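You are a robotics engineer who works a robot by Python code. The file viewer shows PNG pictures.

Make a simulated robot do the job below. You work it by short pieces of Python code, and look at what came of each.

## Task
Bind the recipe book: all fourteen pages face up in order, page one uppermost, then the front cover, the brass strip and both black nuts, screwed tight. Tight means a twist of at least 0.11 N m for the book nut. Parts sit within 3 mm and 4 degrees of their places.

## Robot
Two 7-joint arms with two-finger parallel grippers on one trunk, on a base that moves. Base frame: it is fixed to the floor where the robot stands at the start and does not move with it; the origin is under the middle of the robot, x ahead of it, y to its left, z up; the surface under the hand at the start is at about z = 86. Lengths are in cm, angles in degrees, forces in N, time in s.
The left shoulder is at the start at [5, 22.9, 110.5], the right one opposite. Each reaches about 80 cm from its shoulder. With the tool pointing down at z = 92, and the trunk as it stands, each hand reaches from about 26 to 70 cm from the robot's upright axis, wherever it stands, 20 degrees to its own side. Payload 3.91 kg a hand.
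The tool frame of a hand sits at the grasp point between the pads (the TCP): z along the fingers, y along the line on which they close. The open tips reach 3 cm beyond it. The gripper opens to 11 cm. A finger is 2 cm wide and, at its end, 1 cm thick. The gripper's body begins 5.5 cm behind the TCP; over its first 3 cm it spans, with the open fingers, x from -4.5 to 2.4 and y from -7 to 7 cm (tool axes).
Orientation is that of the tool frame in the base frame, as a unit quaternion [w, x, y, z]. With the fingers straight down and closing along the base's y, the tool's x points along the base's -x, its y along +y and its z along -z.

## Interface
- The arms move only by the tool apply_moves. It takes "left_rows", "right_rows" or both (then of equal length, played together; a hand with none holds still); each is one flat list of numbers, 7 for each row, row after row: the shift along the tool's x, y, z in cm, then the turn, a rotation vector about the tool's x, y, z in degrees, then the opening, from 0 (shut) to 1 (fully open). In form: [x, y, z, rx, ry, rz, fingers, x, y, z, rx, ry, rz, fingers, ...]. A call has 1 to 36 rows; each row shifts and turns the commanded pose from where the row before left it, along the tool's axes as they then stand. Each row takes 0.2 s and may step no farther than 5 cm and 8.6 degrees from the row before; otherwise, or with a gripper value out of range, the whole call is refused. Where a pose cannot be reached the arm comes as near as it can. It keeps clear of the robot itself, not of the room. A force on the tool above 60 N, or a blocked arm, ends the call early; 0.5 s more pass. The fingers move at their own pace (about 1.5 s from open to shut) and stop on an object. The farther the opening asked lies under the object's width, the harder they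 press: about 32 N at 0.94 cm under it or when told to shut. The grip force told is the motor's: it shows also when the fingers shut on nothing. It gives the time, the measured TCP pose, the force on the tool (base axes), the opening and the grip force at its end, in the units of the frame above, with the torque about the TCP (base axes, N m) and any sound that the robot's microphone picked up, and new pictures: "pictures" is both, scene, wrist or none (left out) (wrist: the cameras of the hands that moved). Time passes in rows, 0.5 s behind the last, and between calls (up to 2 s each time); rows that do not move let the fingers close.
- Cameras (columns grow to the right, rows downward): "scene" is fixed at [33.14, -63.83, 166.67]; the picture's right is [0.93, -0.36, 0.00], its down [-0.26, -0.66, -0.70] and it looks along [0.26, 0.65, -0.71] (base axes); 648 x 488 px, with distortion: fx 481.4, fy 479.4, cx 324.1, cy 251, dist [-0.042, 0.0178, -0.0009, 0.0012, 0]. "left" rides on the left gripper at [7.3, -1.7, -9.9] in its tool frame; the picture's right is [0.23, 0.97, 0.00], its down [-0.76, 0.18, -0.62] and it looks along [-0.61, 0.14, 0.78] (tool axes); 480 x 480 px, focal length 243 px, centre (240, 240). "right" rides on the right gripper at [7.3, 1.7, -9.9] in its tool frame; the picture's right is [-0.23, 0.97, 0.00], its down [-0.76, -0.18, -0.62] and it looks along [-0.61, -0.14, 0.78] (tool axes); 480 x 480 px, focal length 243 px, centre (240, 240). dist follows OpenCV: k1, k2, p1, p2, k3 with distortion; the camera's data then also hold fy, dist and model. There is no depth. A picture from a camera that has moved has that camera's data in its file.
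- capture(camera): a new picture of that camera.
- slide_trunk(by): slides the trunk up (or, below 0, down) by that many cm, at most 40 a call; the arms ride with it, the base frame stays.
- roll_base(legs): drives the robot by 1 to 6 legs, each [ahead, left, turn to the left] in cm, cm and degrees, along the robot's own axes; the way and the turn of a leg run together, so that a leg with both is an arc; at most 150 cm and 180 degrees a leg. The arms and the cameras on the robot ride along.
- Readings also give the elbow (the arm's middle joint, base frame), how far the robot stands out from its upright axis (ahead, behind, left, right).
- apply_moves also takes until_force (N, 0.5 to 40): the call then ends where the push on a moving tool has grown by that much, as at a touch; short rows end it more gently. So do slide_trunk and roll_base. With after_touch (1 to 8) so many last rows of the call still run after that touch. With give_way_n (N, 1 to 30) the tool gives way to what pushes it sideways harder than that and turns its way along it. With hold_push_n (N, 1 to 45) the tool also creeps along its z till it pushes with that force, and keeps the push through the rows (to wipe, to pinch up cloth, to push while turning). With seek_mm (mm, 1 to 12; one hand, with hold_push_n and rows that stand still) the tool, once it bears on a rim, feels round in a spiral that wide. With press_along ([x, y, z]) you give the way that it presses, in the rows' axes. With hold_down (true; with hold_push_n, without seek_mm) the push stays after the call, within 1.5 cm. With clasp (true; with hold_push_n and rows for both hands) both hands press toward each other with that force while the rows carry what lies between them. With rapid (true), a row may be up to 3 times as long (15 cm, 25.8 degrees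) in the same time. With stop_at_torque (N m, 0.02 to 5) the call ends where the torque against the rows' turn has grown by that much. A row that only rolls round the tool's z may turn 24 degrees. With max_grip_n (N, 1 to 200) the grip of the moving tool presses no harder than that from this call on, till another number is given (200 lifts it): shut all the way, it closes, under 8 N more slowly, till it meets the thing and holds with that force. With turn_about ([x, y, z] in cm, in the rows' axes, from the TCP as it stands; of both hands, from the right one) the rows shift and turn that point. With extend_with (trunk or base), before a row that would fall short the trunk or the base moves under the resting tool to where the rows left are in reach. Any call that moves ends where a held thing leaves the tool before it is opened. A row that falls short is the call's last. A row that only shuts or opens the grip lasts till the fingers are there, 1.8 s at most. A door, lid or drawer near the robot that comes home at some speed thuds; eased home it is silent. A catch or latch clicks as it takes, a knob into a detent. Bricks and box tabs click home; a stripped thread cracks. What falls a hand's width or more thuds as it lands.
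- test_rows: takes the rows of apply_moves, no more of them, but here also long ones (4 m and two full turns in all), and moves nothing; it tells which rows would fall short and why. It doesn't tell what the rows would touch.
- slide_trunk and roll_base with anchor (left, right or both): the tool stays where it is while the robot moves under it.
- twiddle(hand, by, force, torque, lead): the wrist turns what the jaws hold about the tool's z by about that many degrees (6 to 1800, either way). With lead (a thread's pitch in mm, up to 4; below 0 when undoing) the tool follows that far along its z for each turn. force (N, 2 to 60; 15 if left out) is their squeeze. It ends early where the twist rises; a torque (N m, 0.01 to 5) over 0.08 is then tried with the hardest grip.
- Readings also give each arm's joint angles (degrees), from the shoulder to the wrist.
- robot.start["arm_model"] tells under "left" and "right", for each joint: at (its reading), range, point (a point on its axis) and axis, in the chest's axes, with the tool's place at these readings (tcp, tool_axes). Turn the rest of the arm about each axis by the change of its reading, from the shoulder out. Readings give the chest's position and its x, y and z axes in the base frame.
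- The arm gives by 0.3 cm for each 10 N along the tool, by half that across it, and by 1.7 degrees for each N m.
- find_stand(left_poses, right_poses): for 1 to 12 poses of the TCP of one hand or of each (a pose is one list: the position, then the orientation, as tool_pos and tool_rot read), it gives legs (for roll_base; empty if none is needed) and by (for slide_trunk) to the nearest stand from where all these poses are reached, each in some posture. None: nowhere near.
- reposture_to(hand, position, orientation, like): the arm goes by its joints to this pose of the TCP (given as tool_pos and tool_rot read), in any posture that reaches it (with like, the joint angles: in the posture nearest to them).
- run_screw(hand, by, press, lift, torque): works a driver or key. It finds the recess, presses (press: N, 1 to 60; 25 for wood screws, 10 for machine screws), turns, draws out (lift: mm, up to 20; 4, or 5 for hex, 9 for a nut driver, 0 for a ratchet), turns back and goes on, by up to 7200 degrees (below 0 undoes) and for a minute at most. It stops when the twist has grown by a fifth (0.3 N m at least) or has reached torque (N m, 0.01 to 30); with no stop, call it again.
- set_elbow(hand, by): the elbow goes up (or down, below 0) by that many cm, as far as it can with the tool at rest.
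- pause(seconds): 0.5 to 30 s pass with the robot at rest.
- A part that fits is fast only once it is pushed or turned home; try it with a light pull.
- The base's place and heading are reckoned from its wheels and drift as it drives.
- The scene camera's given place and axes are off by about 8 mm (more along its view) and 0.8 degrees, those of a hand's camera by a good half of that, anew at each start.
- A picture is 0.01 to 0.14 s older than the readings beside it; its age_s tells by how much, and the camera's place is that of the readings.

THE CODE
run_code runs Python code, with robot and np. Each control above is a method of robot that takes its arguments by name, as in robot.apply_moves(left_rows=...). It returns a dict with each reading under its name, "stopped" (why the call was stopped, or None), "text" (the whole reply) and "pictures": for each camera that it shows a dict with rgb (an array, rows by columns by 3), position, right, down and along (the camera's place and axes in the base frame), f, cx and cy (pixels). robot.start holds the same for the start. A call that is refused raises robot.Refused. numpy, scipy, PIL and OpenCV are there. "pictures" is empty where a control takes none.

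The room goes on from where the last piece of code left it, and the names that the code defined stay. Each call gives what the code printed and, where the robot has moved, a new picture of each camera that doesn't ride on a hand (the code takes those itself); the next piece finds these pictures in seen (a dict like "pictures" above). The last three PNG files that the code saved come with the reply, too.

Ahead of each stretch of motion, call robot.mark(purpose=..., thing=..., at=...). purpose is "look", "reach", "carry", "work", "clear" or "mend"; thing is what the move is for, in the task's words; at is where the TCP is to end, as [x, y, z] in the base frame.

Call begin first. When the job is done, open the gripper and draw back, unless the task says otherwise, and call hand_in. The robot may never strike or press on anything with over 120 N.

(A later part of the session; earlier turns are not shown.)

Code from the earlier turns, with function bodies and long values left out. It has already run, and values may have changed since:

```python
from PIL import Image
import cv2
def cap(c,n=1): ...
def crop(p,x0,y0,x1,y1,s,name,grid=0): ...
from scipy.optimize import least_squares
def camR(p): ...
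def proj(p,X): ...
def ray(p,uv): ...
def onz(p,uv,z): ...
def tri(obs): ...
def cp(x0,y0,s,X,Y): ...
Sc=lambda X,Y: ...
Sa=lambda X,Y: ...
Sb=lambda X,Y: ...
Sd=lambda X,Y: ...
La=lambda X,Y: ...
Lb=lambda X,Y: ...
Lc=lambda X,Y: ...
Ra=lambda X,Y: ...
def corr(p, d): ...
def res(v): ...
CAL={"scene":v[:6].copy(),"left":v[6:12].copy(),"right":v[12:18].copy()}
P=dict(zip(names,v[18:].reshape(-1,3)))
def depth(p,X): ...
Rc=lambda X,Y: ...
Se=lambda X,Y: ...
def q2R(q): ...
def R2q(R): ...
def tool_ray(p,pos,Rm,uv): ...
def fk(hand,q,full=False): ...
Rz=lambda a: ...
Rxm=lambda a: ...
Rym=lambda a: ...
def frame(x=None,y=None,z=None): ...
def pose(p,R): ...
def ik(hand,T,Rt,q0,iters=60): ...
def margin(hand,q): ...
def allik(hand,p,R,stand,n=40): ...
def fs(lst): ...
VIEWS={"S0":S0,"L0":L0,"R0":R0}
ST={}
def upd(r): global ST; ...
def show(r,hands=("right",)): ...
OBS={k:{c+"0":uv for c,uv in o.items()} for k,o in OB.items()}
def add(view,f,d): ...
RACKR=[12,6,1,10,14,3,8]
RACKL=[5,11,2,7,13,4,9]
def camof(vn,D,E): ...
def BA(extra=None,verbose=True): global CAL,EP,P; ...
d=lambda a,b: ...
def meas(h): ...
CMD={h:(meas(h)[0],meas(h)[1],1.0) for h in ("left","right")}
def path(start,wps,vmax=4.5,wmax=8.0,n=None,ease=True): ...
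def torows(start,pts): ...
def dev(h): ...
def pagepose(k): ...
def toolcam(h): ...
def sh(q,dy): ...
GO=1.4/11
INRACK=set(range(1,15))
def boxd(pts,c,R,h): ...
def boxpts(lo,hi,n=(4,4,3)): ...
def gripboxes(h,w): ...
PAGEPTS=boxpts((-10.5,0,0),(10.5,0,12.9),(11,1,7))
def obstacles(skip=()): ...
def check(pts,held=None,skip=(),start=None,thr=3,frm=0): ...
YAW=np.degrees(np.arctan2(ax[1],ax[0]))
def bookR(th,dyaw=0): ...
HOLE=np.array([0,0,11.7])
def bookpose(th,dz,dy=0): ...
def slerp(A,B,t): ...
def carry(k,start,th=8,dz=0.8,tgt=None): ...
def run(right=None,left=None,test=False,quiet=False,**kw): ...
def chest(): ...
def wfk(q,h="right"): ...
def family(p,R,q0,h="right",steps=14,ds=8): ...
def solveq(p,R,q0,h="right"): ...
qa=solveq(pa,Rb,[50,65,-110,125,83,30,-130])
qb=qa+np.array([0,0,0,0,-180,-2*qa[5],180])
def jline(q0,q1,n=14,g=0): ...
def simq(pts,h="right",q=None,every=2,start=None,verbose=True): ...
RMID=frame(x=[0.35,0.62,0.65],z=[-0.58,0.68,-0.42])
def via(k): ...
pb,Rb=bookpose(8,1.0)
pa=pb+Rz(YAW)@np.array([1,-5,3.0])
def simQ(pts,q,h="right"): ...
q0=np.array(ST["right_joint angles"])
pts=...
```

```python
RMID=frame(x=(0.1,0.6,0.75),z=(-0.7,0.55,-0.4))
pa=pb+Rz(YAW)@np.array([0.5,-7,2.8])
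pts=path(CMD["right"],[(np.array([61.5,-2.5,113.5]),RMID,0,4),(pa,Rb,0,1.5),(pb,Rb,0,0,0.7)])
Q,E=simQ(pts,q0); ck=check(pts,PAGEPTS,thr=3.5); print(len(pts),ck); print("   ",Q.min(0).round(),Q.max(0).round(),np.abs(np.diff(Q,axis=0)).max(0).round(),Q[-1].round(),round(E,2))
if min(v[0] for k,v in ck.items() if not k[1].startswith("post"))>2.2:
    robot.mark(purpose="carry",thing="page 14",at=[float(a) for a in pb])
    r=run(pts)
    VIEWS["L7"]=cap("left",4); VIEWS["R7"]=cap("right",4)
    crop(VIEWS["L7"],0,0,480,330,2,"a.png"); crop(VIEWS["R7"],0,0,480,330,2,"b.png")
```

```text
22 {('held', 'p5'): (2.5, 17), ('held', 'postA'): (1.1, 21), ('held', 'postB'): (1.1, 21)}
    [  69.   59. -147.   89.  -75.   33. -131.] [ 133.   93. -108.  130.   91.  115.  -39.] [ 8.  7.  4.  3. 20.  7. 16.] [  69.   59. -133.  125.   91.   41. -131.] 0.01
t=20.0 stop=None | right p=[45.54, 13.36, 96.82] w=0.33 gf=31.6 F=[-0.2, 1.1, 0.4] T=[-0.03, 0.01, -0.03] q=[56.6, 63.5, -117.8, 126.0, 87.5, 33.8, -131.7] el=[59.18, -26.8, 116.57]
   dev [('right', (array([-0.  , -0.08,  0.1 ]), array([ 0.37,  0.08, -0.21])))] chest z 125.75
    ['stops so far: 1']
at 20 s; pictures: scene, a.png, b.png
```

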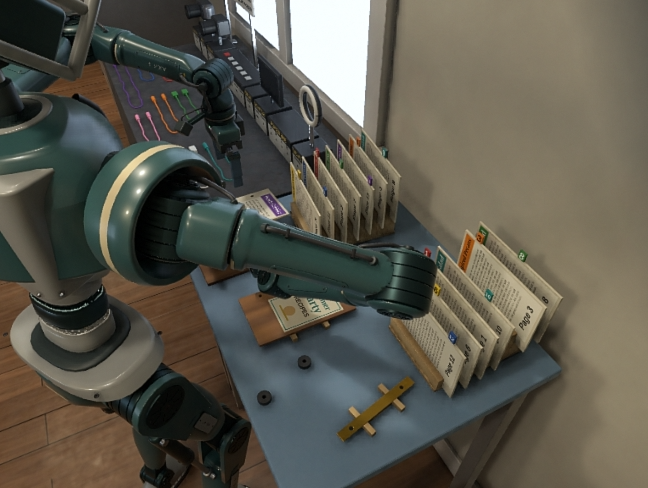

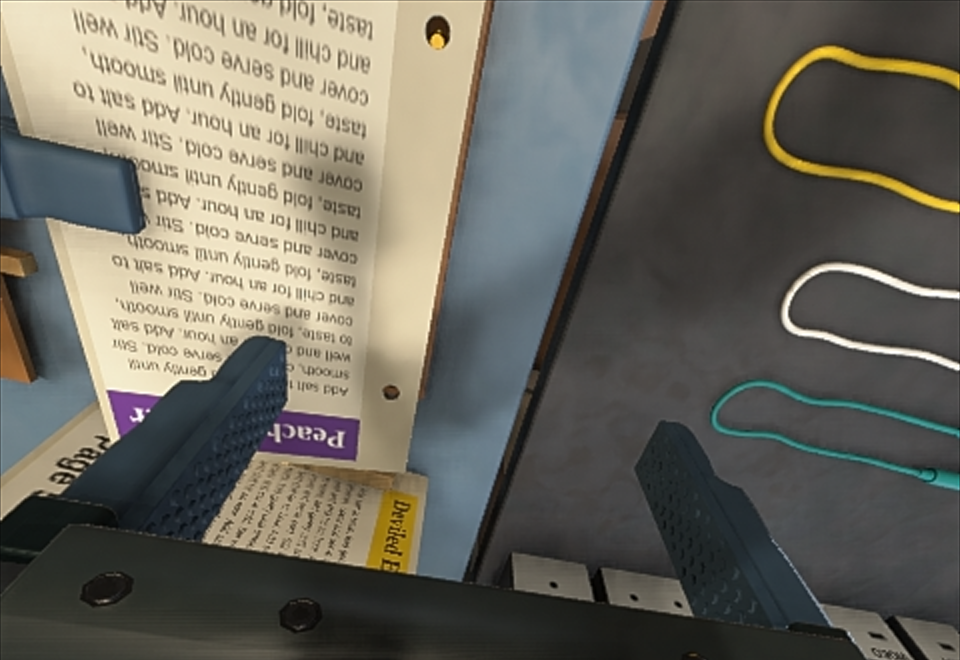

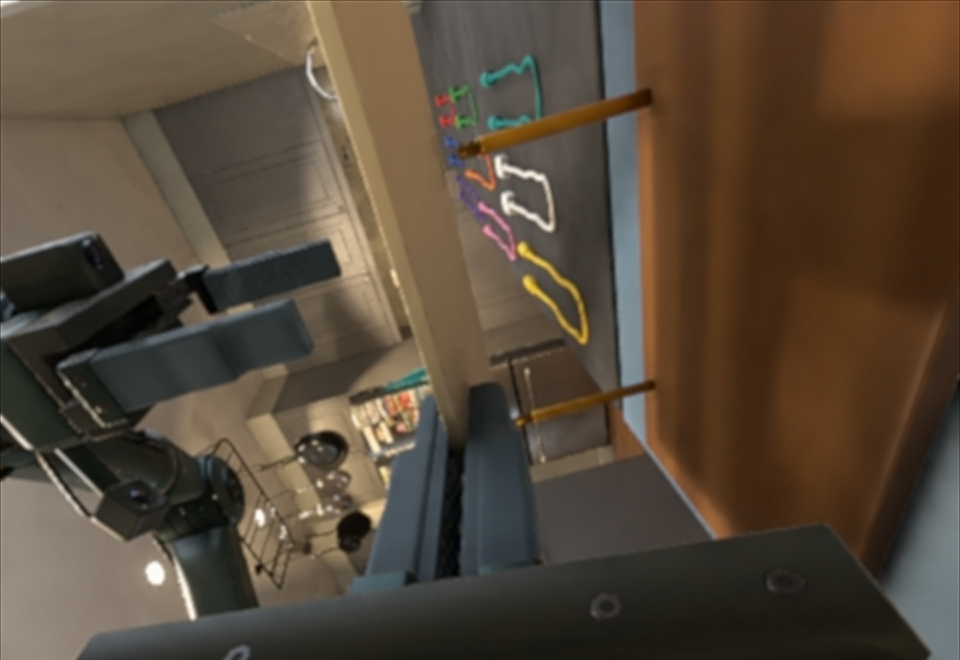

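```python
from scipy.ndimage import map_coordinates
def rect(c,o,ex,ey,half=1.2,res=0.02):
    t=np.arange(-half,half+1e-9,res); A,B=np.meshgrid(t,t)
    uv=proj(c,o+A.reshape(-1,1)*ex+B.reshape(-1,1)*ey)
    return cv2.remap(c["rgb"],uv[:,0].reshape(A.shape).astype(np.float32),uv[:,1].reshape(A.shape).astype(np.float32),cv2.INTER_CUBIC)
def findhole(c,o,ex,ey,rout=0.7,search=0.7):
    g=c["rgb"].astype(float)[:,:,1:].mean(2) if c.get("chan") is None else c["rgb"].astype(float)[:,:,c["chan"]]
    def samp(ab): 
        uv=proj(c,o+ab[:,:1]*ex+ab[:,1:]*ey); return map_coordinates(g,[uv[:,1],uv[:,0]],order=1,mode="nearest")
    an=np.linspace(0,2*np.pi,36,endpoint=False); U=np.stack([np.cos(an),np.sin(an)],1)
    t=np.arange(-search,search+.01,0.05); best=None
    for a in t:
        for b in t:
            v=samp(np.array([a,b])+np.vstack([U*0.55,U*0.3])); s=np.percentile(v[:36],15)-np.median(v[36:])*0.5-v[36:].mean()*0.5
            if best is None or s>best[0]: best=(s,a,b)
    cen=np.array(best[1:])
    for it in range(3):
        rs=np.arange(rout,0.1,-0.01); pts=[]
        for u in U:
            v=samp(cen+rs[:,None]*u); hi=np.median(v[:10]); lo=v[10:].min()
            if hi-lo<0.2*hi: continue
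            th=(hi+lo)/2; i=8+np.argmax(v[8:]<th); rr_=rs[i]+0.01*(th-v[i])/(v[i-1]-v[i]+1e-9); pts.append(cen+rr_*u)
        pts=np.array(pts); s=least_squares(lambda x:np.linalg.norm(pts-x[:2],axis=1)-x[2],np.r_[cen,0.4],loss="soft_l1",f_scale=0.02); cen=s.x[:2]
    return o+cen[0]*ex+cen[1]*ey,s.x[2],np.abs(s.fun).mean(),len(pts)
def holes(n=3,name="a.png",hz=None,thick=0.33,img=None):
    c=corr(img or cap("left",n),CAL["left"]); p,R=meas("right"); out=[]; ims=[]
    for s in (-1,1):
        o=p+R@np.array([6*s,-thick/2,hz or HOLE[2]]); X,rad,e,m=findhole(c,o,R[:,0],R[:,2]); out.append(X)
        im=cv2.resize(rect(c,X,R[:,2],R[:,0]),None,fx=3,fy=3); cv2.circle(im,(181,181),int(rad*150),(0,255,0),1); ims.append(im)
        print("  hole",s,"tool",R.T@(X-p),"world",X,"dia",round(2*rad,3),"err",round(e,3),m)
    if name: Image.fromarray(np.hstack(ims)).save(name)
    print("  spacing",round(np.linalg.norm(out[1]-out[0]),3))
    return out,c
H,c7=holes(img=VIEWS["L7"])
c3=corr(VIEWS["L3"],CAL["left"])
TIP=[onz(c3,OBS[f"post{k}_top"]["L3"],94.095) for k in "AB"]; print(TIP,np.linalg.norm(TIP[1]-TIP[0]))
print([H[i]-TIP[i] for i in (0,1)])
ims=[cv2.resize(rect(c3,T,np.array([0,1.,0]),np.array([1.,0,0])),None,fx=3,fy=3) for T in TIP]
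for im in ims: cv2.circle(im,(181,181),int(0.25*150),(0,255,0),1)
Image.fromarray(np.hstack(ims)).save("b.png")
crop(VIEWS["R7"],190,20,340,230,5,"c.png",10)
cr=corr(VIEWS["R7"],CAL["right"]); print([proj(cr,P[k])[0] for k in ("postA_top","postA_base","postB_top","postB_base")])
```

```text
hole -1 tool [-6.24 -0.17 11.78] world [38.2  24.41 95.42] dia 0.719 err 0.008 36
  hole 1 tool [ 5.8  -0.16 11.84] world [50.18 25.62 95.41] dia 0.721 err 0.011 36
  spacing 12.037
[array([38.38, 24.35, 94.09]), array([50.47, 25.56, 94.09])] 12.151513782755735
[array([-0.18,  0.06,  1.33]), array([-0.29,  0.06,  1.31])]
[array([259.4 , 209.76]), array([326.88, 191.25]), array([231.12,  76.79]), array([325.23,  49.31])]
at 20 s; pictures: a.png, b.png, c.png
```

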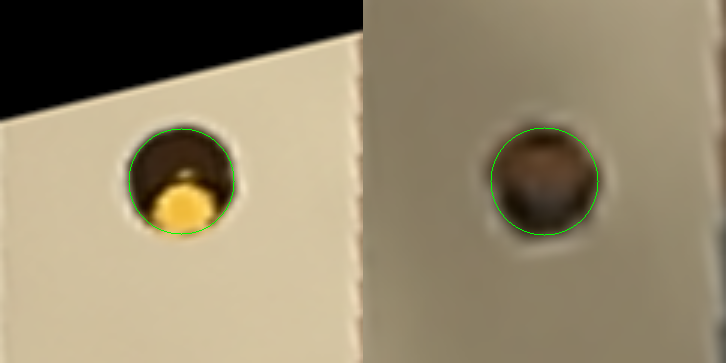

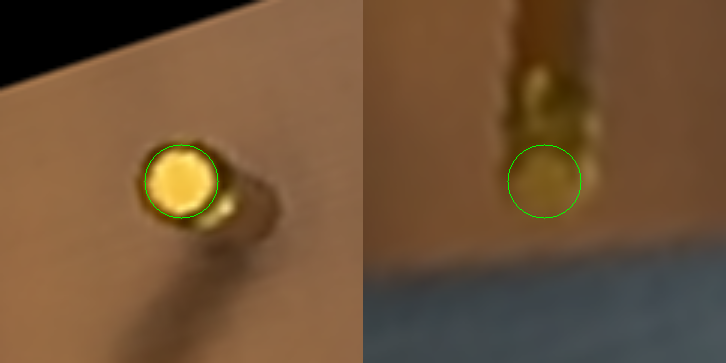

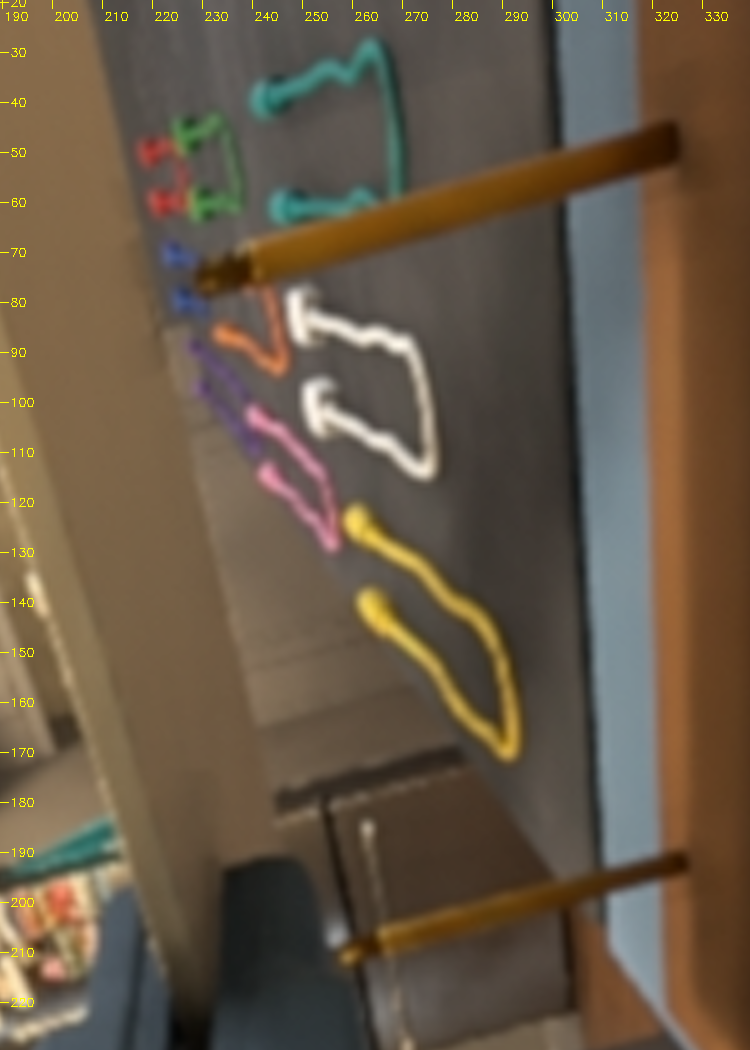

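```python
ZT=94.28
TIP=[onz(c3,OBS[f"post{k}_top"]["L3"],ZT) for k in "AB"]; print(TIP,np.linalg.norm(TIP[1]-TIP[0]))
def aligned(H):
    """commanded pose that puts the holes straight over the tips (same height)"""
    p,R,g=CMD["right"]; hm=(H[0]+H[1])/2; tm=(TIP[0]+TIP[1])/2
    a=H[1]-H[0]; b=TIP[1]-TIP[0]; dy=np.degrees(np.arctan2(b[1],b[0])-np.arctan2(a[1],a[0]))
    pm,Rm=meas("right"); hm_mid=hm+Rm[:,1]*0.165   # middle of the page's thickness
    B=Rz(dy); d=tm-hm_mid; d[2]=0
    print("  correction",d[:2],"yaw",round(dy,2),"hole mid z",round(hm_mid[2],2))
    return hm_mid+B@(p-hm_mid)+d,B@R,hm_mid[2]
p1,R1,hz=aligned(H)
pts=path(CMD["right"],[(p1+[0,0,-0.3],R1,0,0,0.1)],n=2)
pts+=[(p1+[0,0,z],R1,0) for z in np.linspace(-0.3,91.7-hz,8)[1:]]
robot.mark(purpose="carry",thing="page 14",at=[float(a) for a in pts[-1][0]])
r=run(pts,until_force=4)
VIEWS["L8"]=cap("left",2); VIEWS["R8"]=cap("right",2)
crop(VIEWS["L8"],0,0,300,280,3,"a.png"); crop(VIEWS["R8"],120,0,480,300,2.5,"b.png")
```

```text
[array([38.39, 24.36, 94.28]), array([50.37, 25.57, 94.28])] 12.04199118376897
  correction [ 0.19 -0.03] yaw -0.07 hole mid z 95.25
t=21.9 stop=stopped in row 7 (right hand): the force on the tool changed by as much as was asked; the commanded pose now lies on the row's line, as far along as the tool got | right p=[45.8, 13.42, 94.94] w=0.33 gf=32.0 F=[-0.6, -0.7, -0.9] T=[-0.04, 0.01, 0.09] q=[54.8, 61.5, -117.8, 122.0, 83.9, 35.4, -128.1] el=[59.06, -26.13, 115.55]
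   dev [('right', (array([0., 0., 0.]), array([0., 0., 0.])))] chest z 125.75
    ['stops so far: 1', "stopped in row 7 (right hand): the force on the tool changed by as much as was asked; the commanded pose now lies on the row's line, as far along as the tool got"]
at 22 s; pictures: scene, a.png, b.png
```

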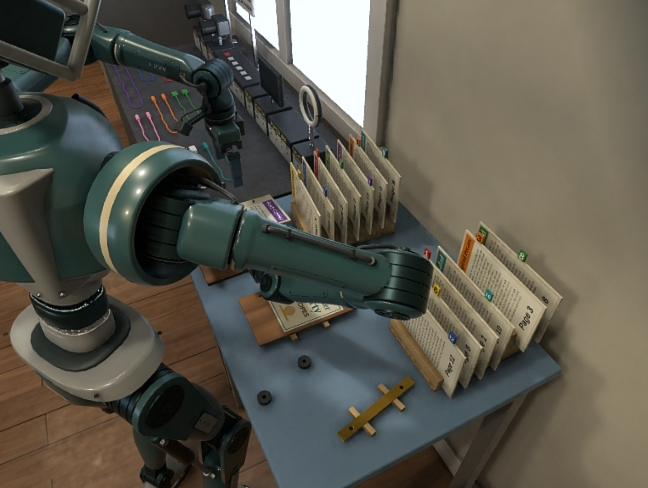

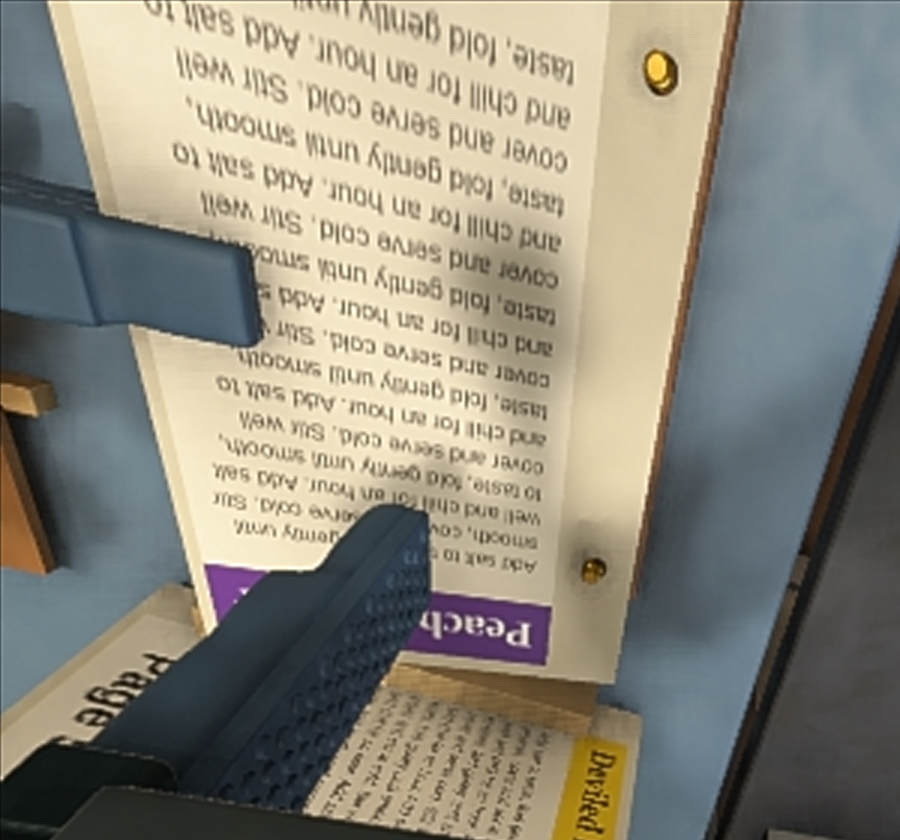

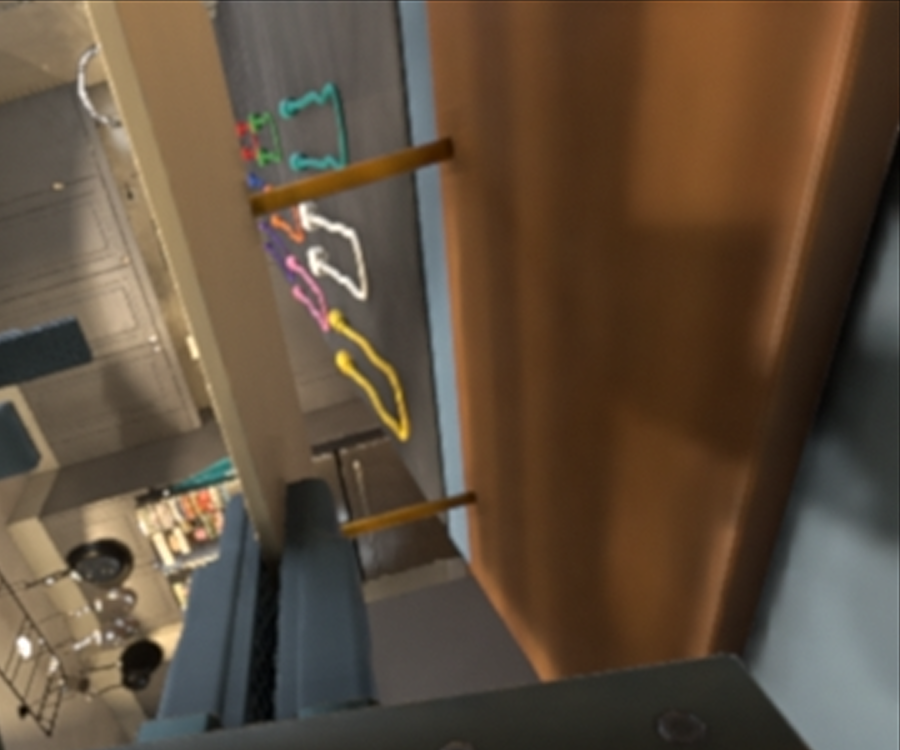

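```python
c8=corr(VIEWS["L8"],CAL["left"])
ims=[cv2.resize(rect(c,T,np.array([0,1.,0]),np.array([1.,0,0])),None,fx=3,fy=3) for c in (c3,c8) for T in TIP]
for im in ims: cv2.circle(im,(181,181),int(0.22*150),(0,255,0),1)
Image.fromarray(np.vstack([np.hstack(ims[:2]),np.hstack(ims[2:])])).save("a.png")
H8,_=holes(img=VIEWS["L8"],name="b.png")
cr=corr(VIEWS["R8"],CAL["right"]); p,R=meas("right")
im=crop(VIEWS["R8"],180,30,330,230,6,None,10)
for X in [P["postA_base"],P["postB_base"],TIP[0],TIP[1]]+[p+R@np.array([x,0.165,12.95]) for x in (8,6,4,2,0)]:
    u=proj(cr,X)[0]; cv2.circle(im,(int((u[0]-180+.5)*6),int((u[1]-30+.5)*6)),3,(0,255,0),-1)
Image.fromarray(im).save("c.png"); print(R[:,2],np.degrees(np.arcsin(-R[2,2])))
```

```text
hole -1 tool [-6.22 -0.17 11.77] world [38.45 24.44 93.57] dia 0.751 err 0.013 36
  hole 1 tool [ 5.93 -0.16 11.78] world [50.54 25.65 93.49] dia 0.825 err 0.038 36
  spacing 12.155
[-0.1   0.99 -0.13] 7.695488909265479
at 22 s; pictures: a.png, b.png, c.png
```

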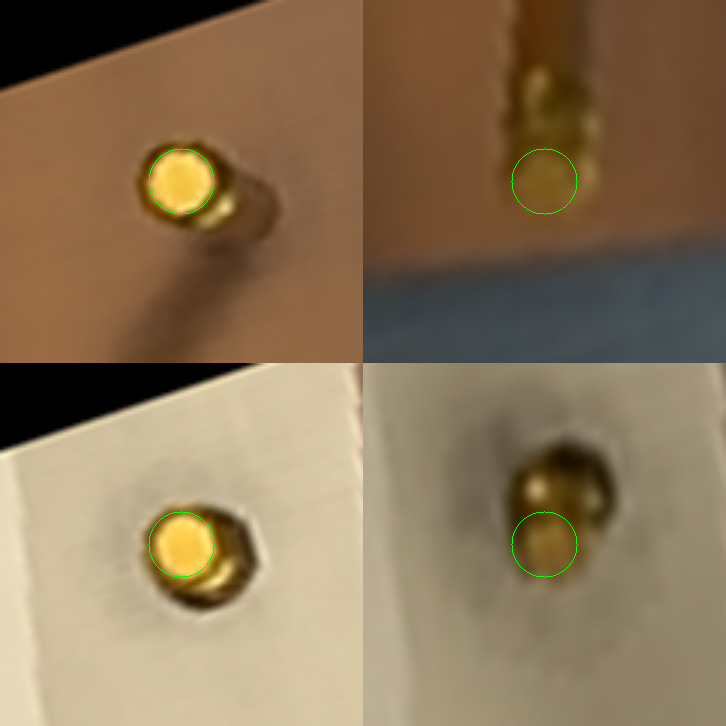

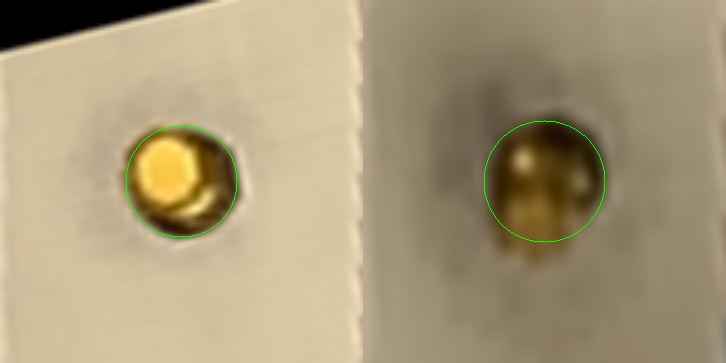

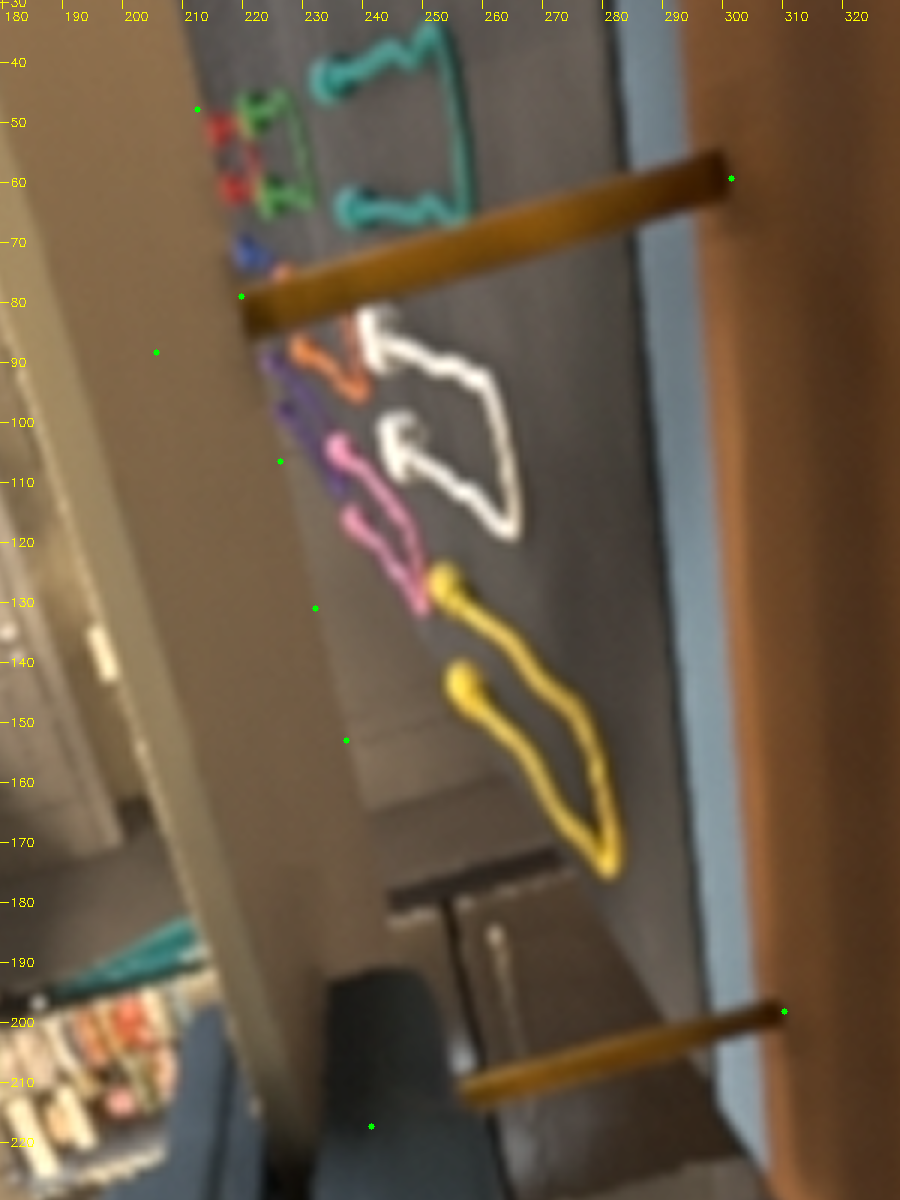

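```python
CMD["right"]=(np.array([p1[0],p1[1],meas("right")[0][2]]),R1,0.0); print(dev("right"))
p2=CMD["right"][0]+[-0.06,-0.07,0]
pts=[(p2+[0,0,z],R1,0) for z in (-0.15,-0.6,-1.1,-1.6)]
r=run(pts,until_force=6)
VIEWS["L9"]=cap("left",2)
crop(VIEWS["L9"],0,0,300,280,3,"a.png")
p,R=meas("right"); print(p+R@np.array([0,0,11.8]))
```

```text
(array([0.08, 0.01, 0.  ]), array([0.27, 0.41, 0.  ]))
t=23.1 stop=None | right p=[45.65, 13.42, 93.26] w=0.33 gf=31.5 F=[0.2, 0.0, 0.2] T=[-0.05, 0.03, 0.0] q=[52.8, 59.8, -117.8, 119.2, 83.0, 37.1, -128.2] el=[58.92, -25.74, 114.83]
   dev [('right', (array([-0.01,  0.08, -0.08]), array([ 0.22, -0.11, -0.45])))] chest z 125.75
    ['stops so far: 1']
[44.59 25.06 91.66]
at 23 s; pictures: scene, a.png
```

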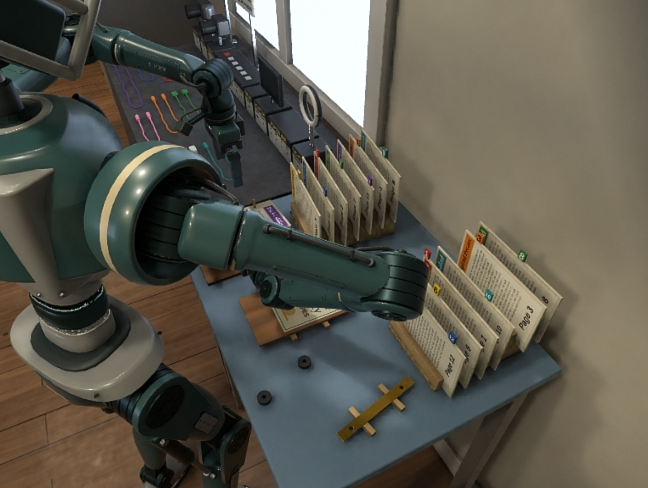

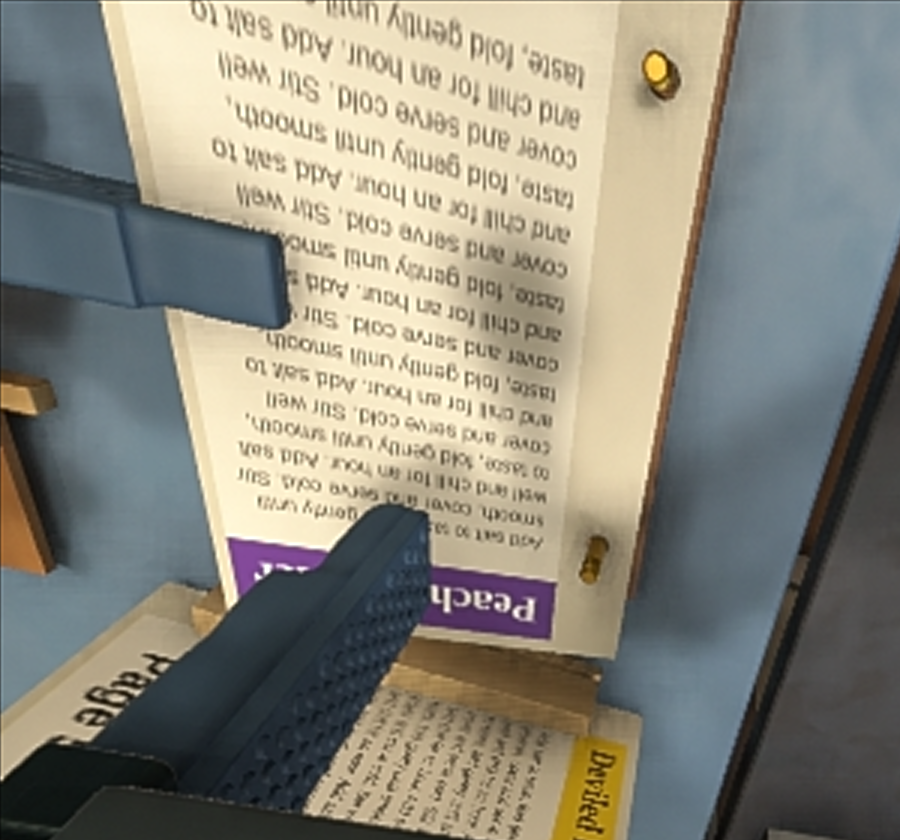

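```python
robot.mark(purpose="clear",thing="page 14",at=[46.1,8.4,94.2])
p,R,_=CMD["right"]
r=run([(p,R,7.5/11)])
a=crop(cap("left",2),0,0,300,280,2.5,None); b=crop(cap("right",2),120,0,420,280,2.5,None)
Image.fromarray(np.hstack([a,b])).save("a.png")
```

```text
t=24.4 stop=None | right p=[45.66, 13.43, 93.25] w=7.53 gf=0.4 F=[0.3, 0.0, -0.1] T=[0.01, 0.01, 0.0] q=[52.8, 59.8, -117.8, 119.3, 83.2, 37.0, -128.4] el=[58.92, -25.74, 114.83]
   dev [('right', (array([ 0.  ,  0.09, -0.09]), array([ 0.13, -0.13, -0.61])))] chest z 125.75
    ['stops so far: 1']
at 24 s; pictures: scene, a.png
```

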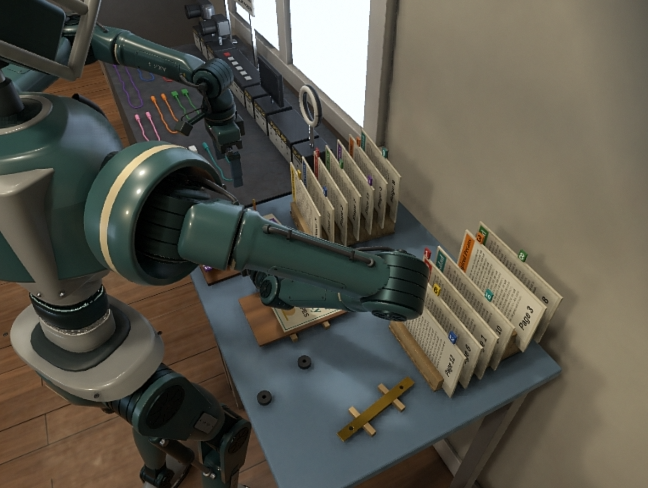

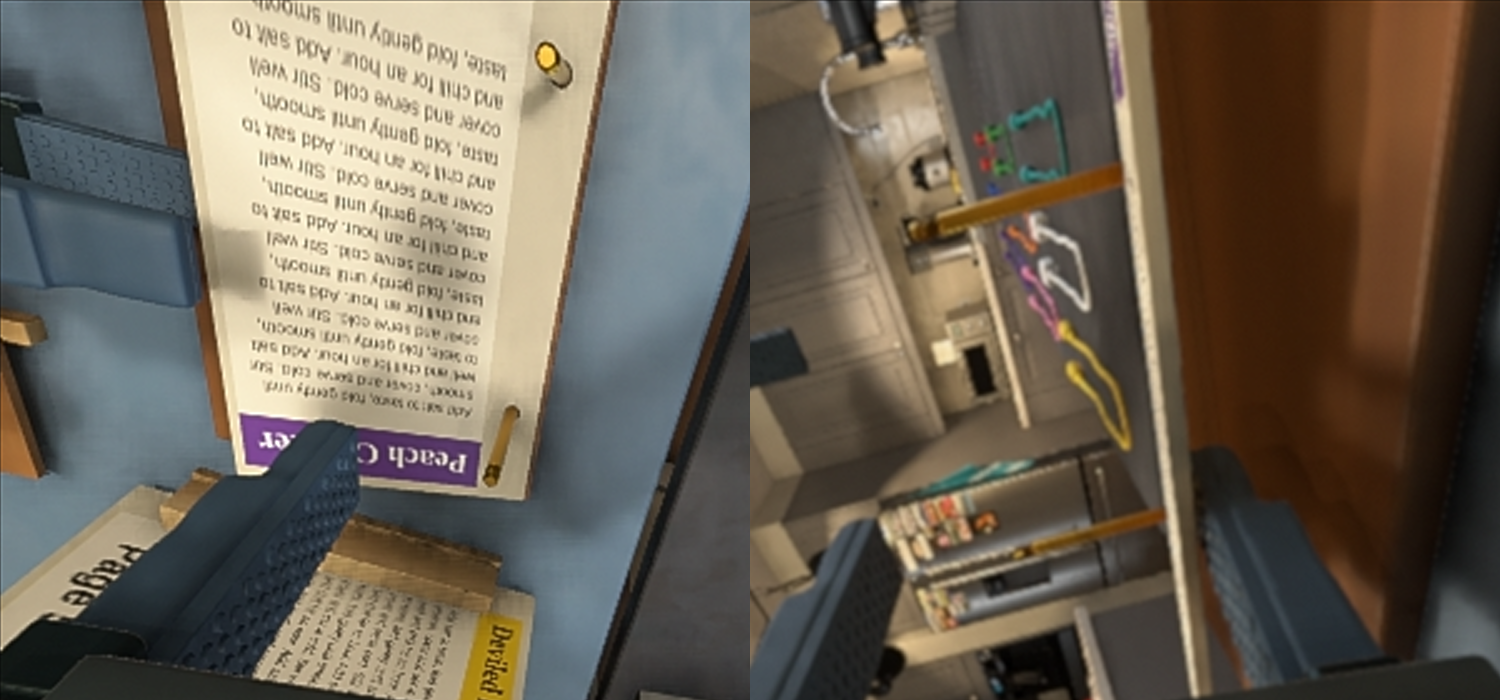

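```python
p,R,g=CMD["right"]
pts=path(CMD["right"],[(p-R[:,2]*5.5,R,g,0,0.45)])
r=run(pts)
a=crop(cap("left",2),0,0,300,280,2.5,None); b=crop(cap("right",2),120,0,420,280,2.5,None)
Image.fromarray(np.hstack([a,b])).save("a.png")
```

```text
t=25.8 stop=None | right p=[46.11, 8.07, 94.13] w=7.52 gf=0.0 F=[0.2, 0.1, 0.3] T=[-0.02, -0.03, 0.0] q=[53.3, 69.7, -121.8, 122.7, 70.8, 38.8, -120.1] el=[57.69, -30.01, 117.49]
   dev [('right', (array([-0.08,  0.15,  0.02]), array([ 0.13, -0.13, -0.61])))] chest z 125.75
    ['stops so far: 1']
at 26 s; pictures: scene, a.png
```

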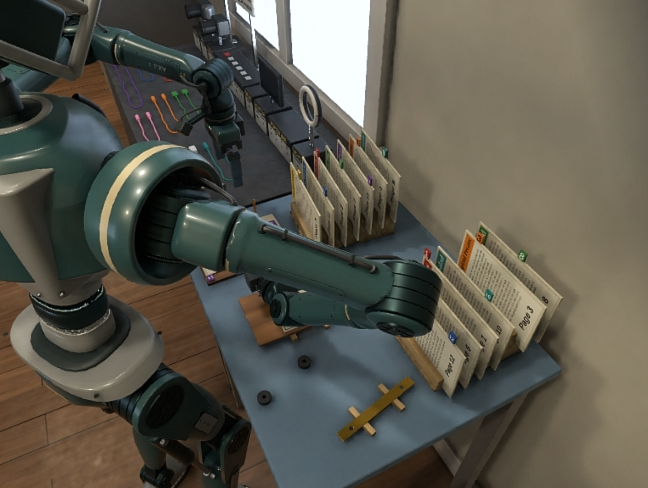

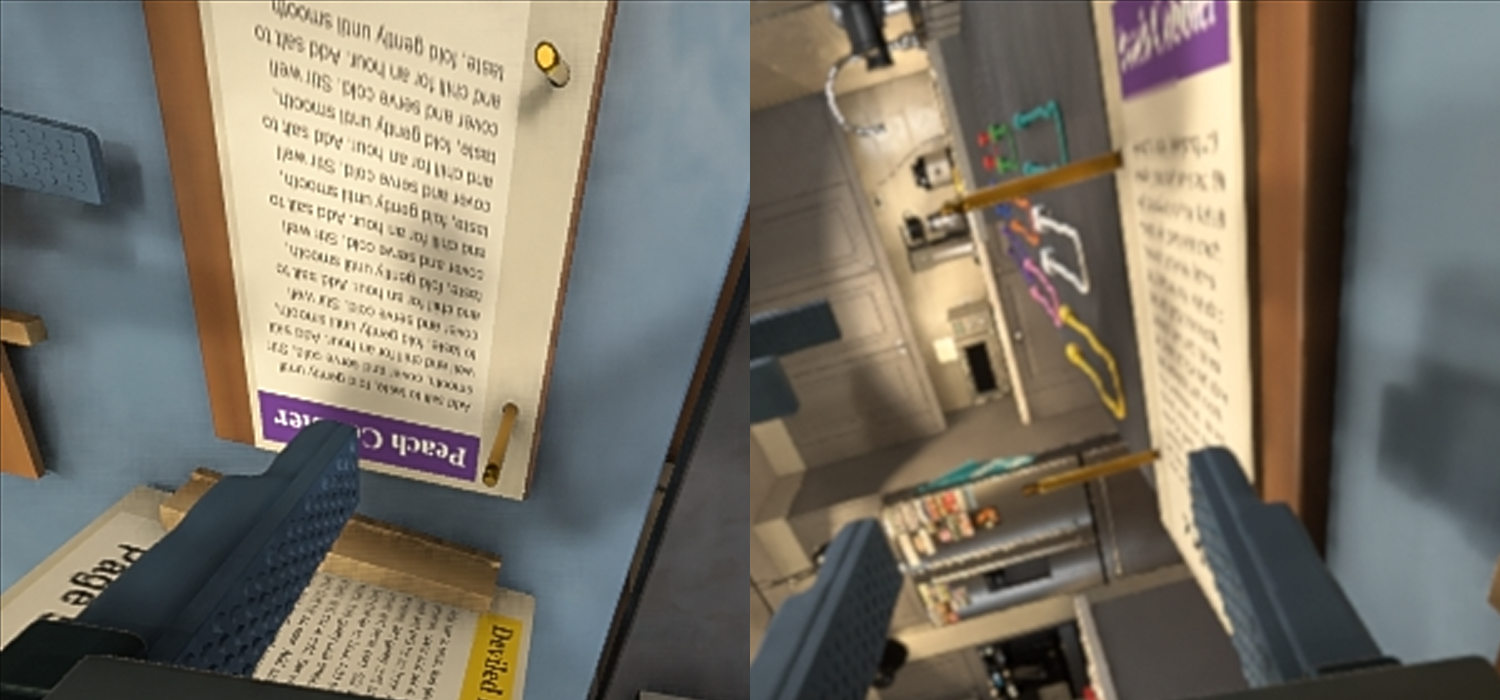

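```python
def blend(h,a=0.5):
    p,R=meas(h); CMD[h]=(CMD[h][0]+a*(p-CMD[h][0]),slerp(CMD[h][1],R,a),CMD[h][2])
blend("right",0.5)
RV2=frame(x=(0.35,0.6,0.65),z=(-0.55,0.65,-0.45))
def toPage(k,start,hover=6.5,pre=[]):
    pp,Rp=pagepose(k)
    if k in RACKL: w=[(np.array([55.,5,107]),RV2,GO,4),(pp+[-2,-2,hover+3],slerp(RV2,Rp,0.85),GO,1.5),(pp+[0,0,hover],Rp,GO,0.8,0.8)]
    else: w=[(np.array([57.,-2,107]),RV2,GO,4),(pp+[-2,2,hover+3],slerp(RV2,Rp,0.85),GO,1.5),(pp+[0,0,hover],Rp,GO,0.8,0.8)]
    return pre+w
def carryw(k,start,tgt):
    p0,R0_,_=start; pb,Rb=tgt
    pa=pb+Rz(YAW)@np.array([0,-7,2.8]); i=(RACKR if k in RACKR else RACKL).index(k)
    up=p0+[0,0,15.3]
    v=(np.array([61.5,-2.5,113.5]),RMID) if k in RACKR else (np.array([60,-1,114.]),RMID)
    w=[(p0+[0,0,3],R0_,0,0.3,0.7),(up,R0_,0,0.5)]
    if k in RACKL: w+=[(np.array([p0[0]-2,7,max(up[2],116)]),slerp(R0_,RMID,0.35),0,1.5)]
    return w+[(*v,0,4),(pa,Rb,0,1.5),(pb+[0,0,0.7],Rb,0,0.5,0.8),(pb,Rb,0,0,0.4)]
def report(pts,q,held=None,skip=(),start=None,frm=0):
    Q,E=simQ(pts,q); ck=check(pts,held,skip=skip,start=start,thr=3.0,frm=frm)
    print(len(pts),{k:v for k,v in ck.items() if not k[1].startswith("post")}); print("   ",Q.min(0).round(),Q.max(0).round(),np.abs(np.diff(Q,axis=0)).max(0).round(),Q[-1].round(),"J6min",np.abs(Q[:,5]).min().round(),round(E,2)); return Q[-1]
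q0=np.array(ST["right_joint angles"]); save=set(INRACK)
for k in range(13,0,-1):
    print("page",k); pts=path(CMD["right"],toPage(k,CMD["right"])); q=report(pts,q0)
    s=(*pagepose(k),0); q=solveq(s[0],s[1],q); pts=path(s,carryw(k,s,bookpose(8,1.1))); report(pts,q,PAGEPTS,(k,),s,frm=5); INRACK.discard(k)
INRACK=save
```

```text
page 13
19 {('grip', 'table'): (2.9, 0), ('grip', 'cover'): (1.7, 0), ('grip', 'p4'): (1.5, 18), ('grip', 'p13'): (2.3, 18)}
    [  53.   24. -141.   71.  -49.   30. -120.] [ 126.   82. -122.  123.   71.   68.  -23.] [ 9.  8.  4.  7. 15.  4. 12.] [ 120.   24. -141.   71.  -49.   68.  -23.] J6min 30.0 0.01
27 {('held', 'p7'): (1.4, 6), ('held', 'p2'): (2.5, 7)}
    [  70.   23. -147.   68.  -51.   32. -131.] [ 134.   93. -134.  132.   91.   79.  -23.] [ 8. 10.  4.  7. 21.  7. 17.] [  70.   59. -134.  126.   91.   41. -131.] J6min 32.0 0.01
page 12
19 {('grip', 'table'): (2.9, 0), ('grip', 'cover'): (1.7, 0), ('grip', 'p6'): (1.5, 18), ('grip', 'p12'): (2.3, 18)}
    [  53.   70. -133.  111.  -93.   33. -120.] [105. 106. -99. 123.  71.  95. -43.] [ 9.  4.  4.  1. 17.  7. 13.] [ 102.  106. -100.  112.  -93.   92.  -50.] J6min 33.0 0.01
27 {}
    [  62.   62. -132.  102.  -96.   31. -131.] [108. 106. -89. 132.  89. 108. -48.] [ 5.  8.  6.  4. 20.  8. 17.] [  62.   62. -123.  126.   89.   36. -131.] J6min 31.0 0.01
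page 11
19 {('grip', 'table'): (2.9, 0), ('grip', 'cover'): (1.7, 0), ('grip', 'p2'): (1.5, 18), ('grip', 'p11'): (2.3, 18)}
    [  53.   22. -143.   92.  -52.   30. -120.] [ 129.   82. -122.  123.   71.   57.   -7.] [ 9.  8.  4.  5. 15.  4. 12.] [ 125.   22. -143.   92.  -52.   57.   -7.] J6min 30.0 0.01
27 {('held', 'p5'): (1.5, 5)}
    [  70.   20. -147.   90.  -56.   32. -131.] [ 141.   93. -134.  132.   91.   76.   -6.] [ 8. 11.  4.  7. 21.  7. 17.] [  70.   59. -134.  126.   91.   41. -131.] J6min 32.0 0.01
page 10
19 {('grip', 'table'): (2.9, 0), ('grip', 'cover'): (1.7, 0), ('grip', 'p10'): (2.3, 18)}
    [  53.   70. -133.   89.  -91.   33. -120.] [ 109.   96. -102.  123.   71.   98.  -45.] [ 9.  4.  4.  4. 17.  7. 13.] [ 107.   92. -103.   89.  -91.   94.  -58.] J6min 33.0 0.01
27 {('held', 'p1'): (0.7, 5), ('held', 'p6'): (0.5, 6)}
    [  63.   62. -133.   86.  -91.   31. -131.] [114.  92. -96. 132.  89. 109. -54.] [ 6.  8.  4.  4. 20.  8. 17.] [  63.   62. -124.  126.   89.   36. -131.] J6min 31.0 0.01
page 9
19 {('grip', 'table'): (2.9, 0), ('grip', 'cover'): (1.7, 0), ('grip', 'p9'): (2.3, 18)}
    [  53.   21. -140.   51.  -46.   30. -120.] [ 124.   82. -122.  123.   71.   76.  -33.] [ 9.  8.  4. 10. 15.  4. 12.] [ 114.   21. -140.   51.  -46.   76.  -35.] J6min 30.0 0.01
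27 {('held', 'p4'): (1.3, 6)}
    [  70.   19. -147.   46.  -47.   32. -131.] [ 129.   93. -133.  132.   91.   86.  -35.] [ 8. 10.  4.  9. 21.  7. 17.] [  70.   59. -134.  126.   91.   41. -131.] J6min 32.0 0.01
page 8
19 {('grip', 'table'): (2.9, 0), ('grip', 'cover'): (1.7, 0), ('grip', 'wall'): (1.6, 18), ('grip', 'p8'): (2.3, 18)}
    [  53.   70. -133.   58.  -85.   33. -120.] [ 112.   95. -106.  123.   71.  100.  -47.] [ 9.  4.  4.  8. 18.  7. 14.] [ 110.   74. -109.   59.  -85.   93.  -72.] J6min 33.0 0.01
27 {('held', 'p3'): (0.5, 5), ('held', 'p1'): (0.6, 7), ('held', 'p6'): (0.1, 8)}
    [  63.   62. -134.   55.  -88.   32. -131.] [ 119.   92. -103.  132.   89.  109.  -56.] [ 6.  8.  4.  6. 20.  7. 17.] [  63.   62. -125.  126.   89.   37. -131.] J6min 32.0 0.01
page 7
19 {('grip', 'table'): (2.9, 0), ('grip', 'cover'): (1.7, 0), ('grip', 'p7'): (2.3, 18)}
    [  53.   24. -142.   79.  -50.   30. -120.] [ 127.   82. -122.  123.   71.   64.  -18.] [ 9.  8.  4.  6. 15.  4. 12.] [ 122.   24. -142.   79.  -50.   64.  -18.] J6min 30.0 0.01
27 {('held', 'p2'): (1.4, 5)}
    [  70.   23. -147.   77.  -53.   32. -131.] [ 137.   93. -134.  132.   91.   78.  -17.] [ 8. 10.  4.  7. 21.  7. 17.] [  70.   59. -134.  126.   91.   41. -131.] J6min 32.0 0.01
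page 6
19 {('grip', 'table'): (2.9, 0), ('grip', 'cover'): (1.7, 0), ('grip', 'p1'): (1.5, 18), ('grip', 'p6'): (2.3, 18)}
    [  53.   70. -133.  105.  -92.   33. -120.] [106. 102. -99. 123.  71.  97. -44.] [ 9.  4.  4.  2. 17.  7. 13.] [ 104.  102. -101.  105.  -92.   93.  -52.] J6min 33.0 0.01
27 {}
    [  62.   62. -132.   99.  -94.   31. -131.] [110. 102. -91. 132.  89. 109. -50.] [ 6.  8.  5.  4. 20.  8. 17.] [  62.   62. -124.  126.   89.   36. -131.] J6min 31.0 0.01
page 5
19 {('grip', 'table'): (2.9, 0), ('grip', 'cover'): (1.7, 0), ('grip', 'p5'): (2.3, 18)}
    [  53.   20. -143.   97.  -53.   30. -120.] [ 130.   82. -122.  123.   71.   54.   -2.] [ 9.  8.  4.  5. 15.  4. 12.] [ 126.   20. -143.   97.  -53.   54.   -2.] J6min 30.0 0.01
27 {}
    [  70.   18. -147.   95.  -57.   32. -131.] [ 144.   93. -134.  132.   91.   75.    0.] [ 8. 11.  4.  8. 21.  7. 17.] [  70.   59. -134.  126.   91.   41. -131.] J6min 32.0 0.01
page 4
19 {('grip', 'table'): (2.9, 0), ('grip', 'cover'): (1.7, 0), ('grip', 'p4'): (2.3, 18)}
    [  53.   23. -140.   62.  -48.   30. -120.] [ 125.   82. -122.  123.   71.   72.  -29.] [ 9.  8.  4.  8. 15.  4. 12.] [ 117.   23. -140.   62.  -48.   72.  -29.] J6min 30.0 0.01
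27 {}
    [  70.   22. -147.   59.  -49.   32. -131.] [ 132.   93. -134.  132.   91.   81.  -29.] [ 8. 10.  4.  8. 21.  7. 17.] [  70.   59. -134.  126.   91.   41. -131.] J6min 32.0 0.01
page 3
19 {('grip', 'table'): (2.9, 0), ('grip', 'cover'): (1.7, 0), ('grip', 'p3'): (2.3, 18)}
    [  53.   70. -133.   70.  -88.   33. -120.] [ 111.   95. -105.  123.   71.  100.  -46.] [ 9.  4.  4.  7. 17.  7. 13.] [ 110.   81. -107.   70.  -88.   94.  -66.] J6min 33.0 0.01
27 {('held', 'p1'): (0.4, 6)}
    [  63.   62. -133.   67.  -90.   32. -131.] [ 118.   92. -101.  132.   89.  109.  -56.] [ 6.  8.  4.  4. 20.  7. 17.] [  63.   62. -125.  126.   89.   37. -131.] J6min 32.0 0.01
page 2
19 {('grip', 'table'): (2.9, 0), ('grip', 'cover'): (1.7, 0), ('grip', 'p2'): (2.3, 18)}
    [  53.   23. -142.   86.  -51.   30. -120.] [ 128.   82. -122.  123.   71.   61.  -13.] [ 9.  8.  4.  5. 15.  4. 12.] [ 123.   23. -142.   86.  -51.   61.  -13.] J6min 30.0 0.01
27 {}
    [  70.   22. -147.   84.  -54.   32. -131.] [ 139.   93. -134.  132.   91.   77.  -11.] [ 8. 11.  4.  7. 21.  7. 17.] [  70.   59. -134.  126.   91.   41. -131.] J6min 32.0 0.01
page 1
19 {('grip', 'table'): (2.9, 0), ('grip', 'cover'): (1.7, 0), ('grip', 'p1'): (2.3, 18)}
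    [  53.   70. -133.   97.  -91.   33. -120.] [ 108.   98. -101.  123.   71.   98.  -45.] [ 9.  4.  4.  3. 17.  7. 13.] [ 106.   97. -102.   97.  -91.   94.  -55.] J6min 33.0 0.01
27 {}
    [  62.   62. -132.   94.  -92.   31. -131.] [112.  97. -93. 132.  89. 109. -52.] [ 6.  8.  5.  4. 20.  8. 17.] [  62.   62. -124.  126.   89.   36. -131.] J6min 31.0 0.01
at 26 s; pictures: none, as the robot has not moved
```

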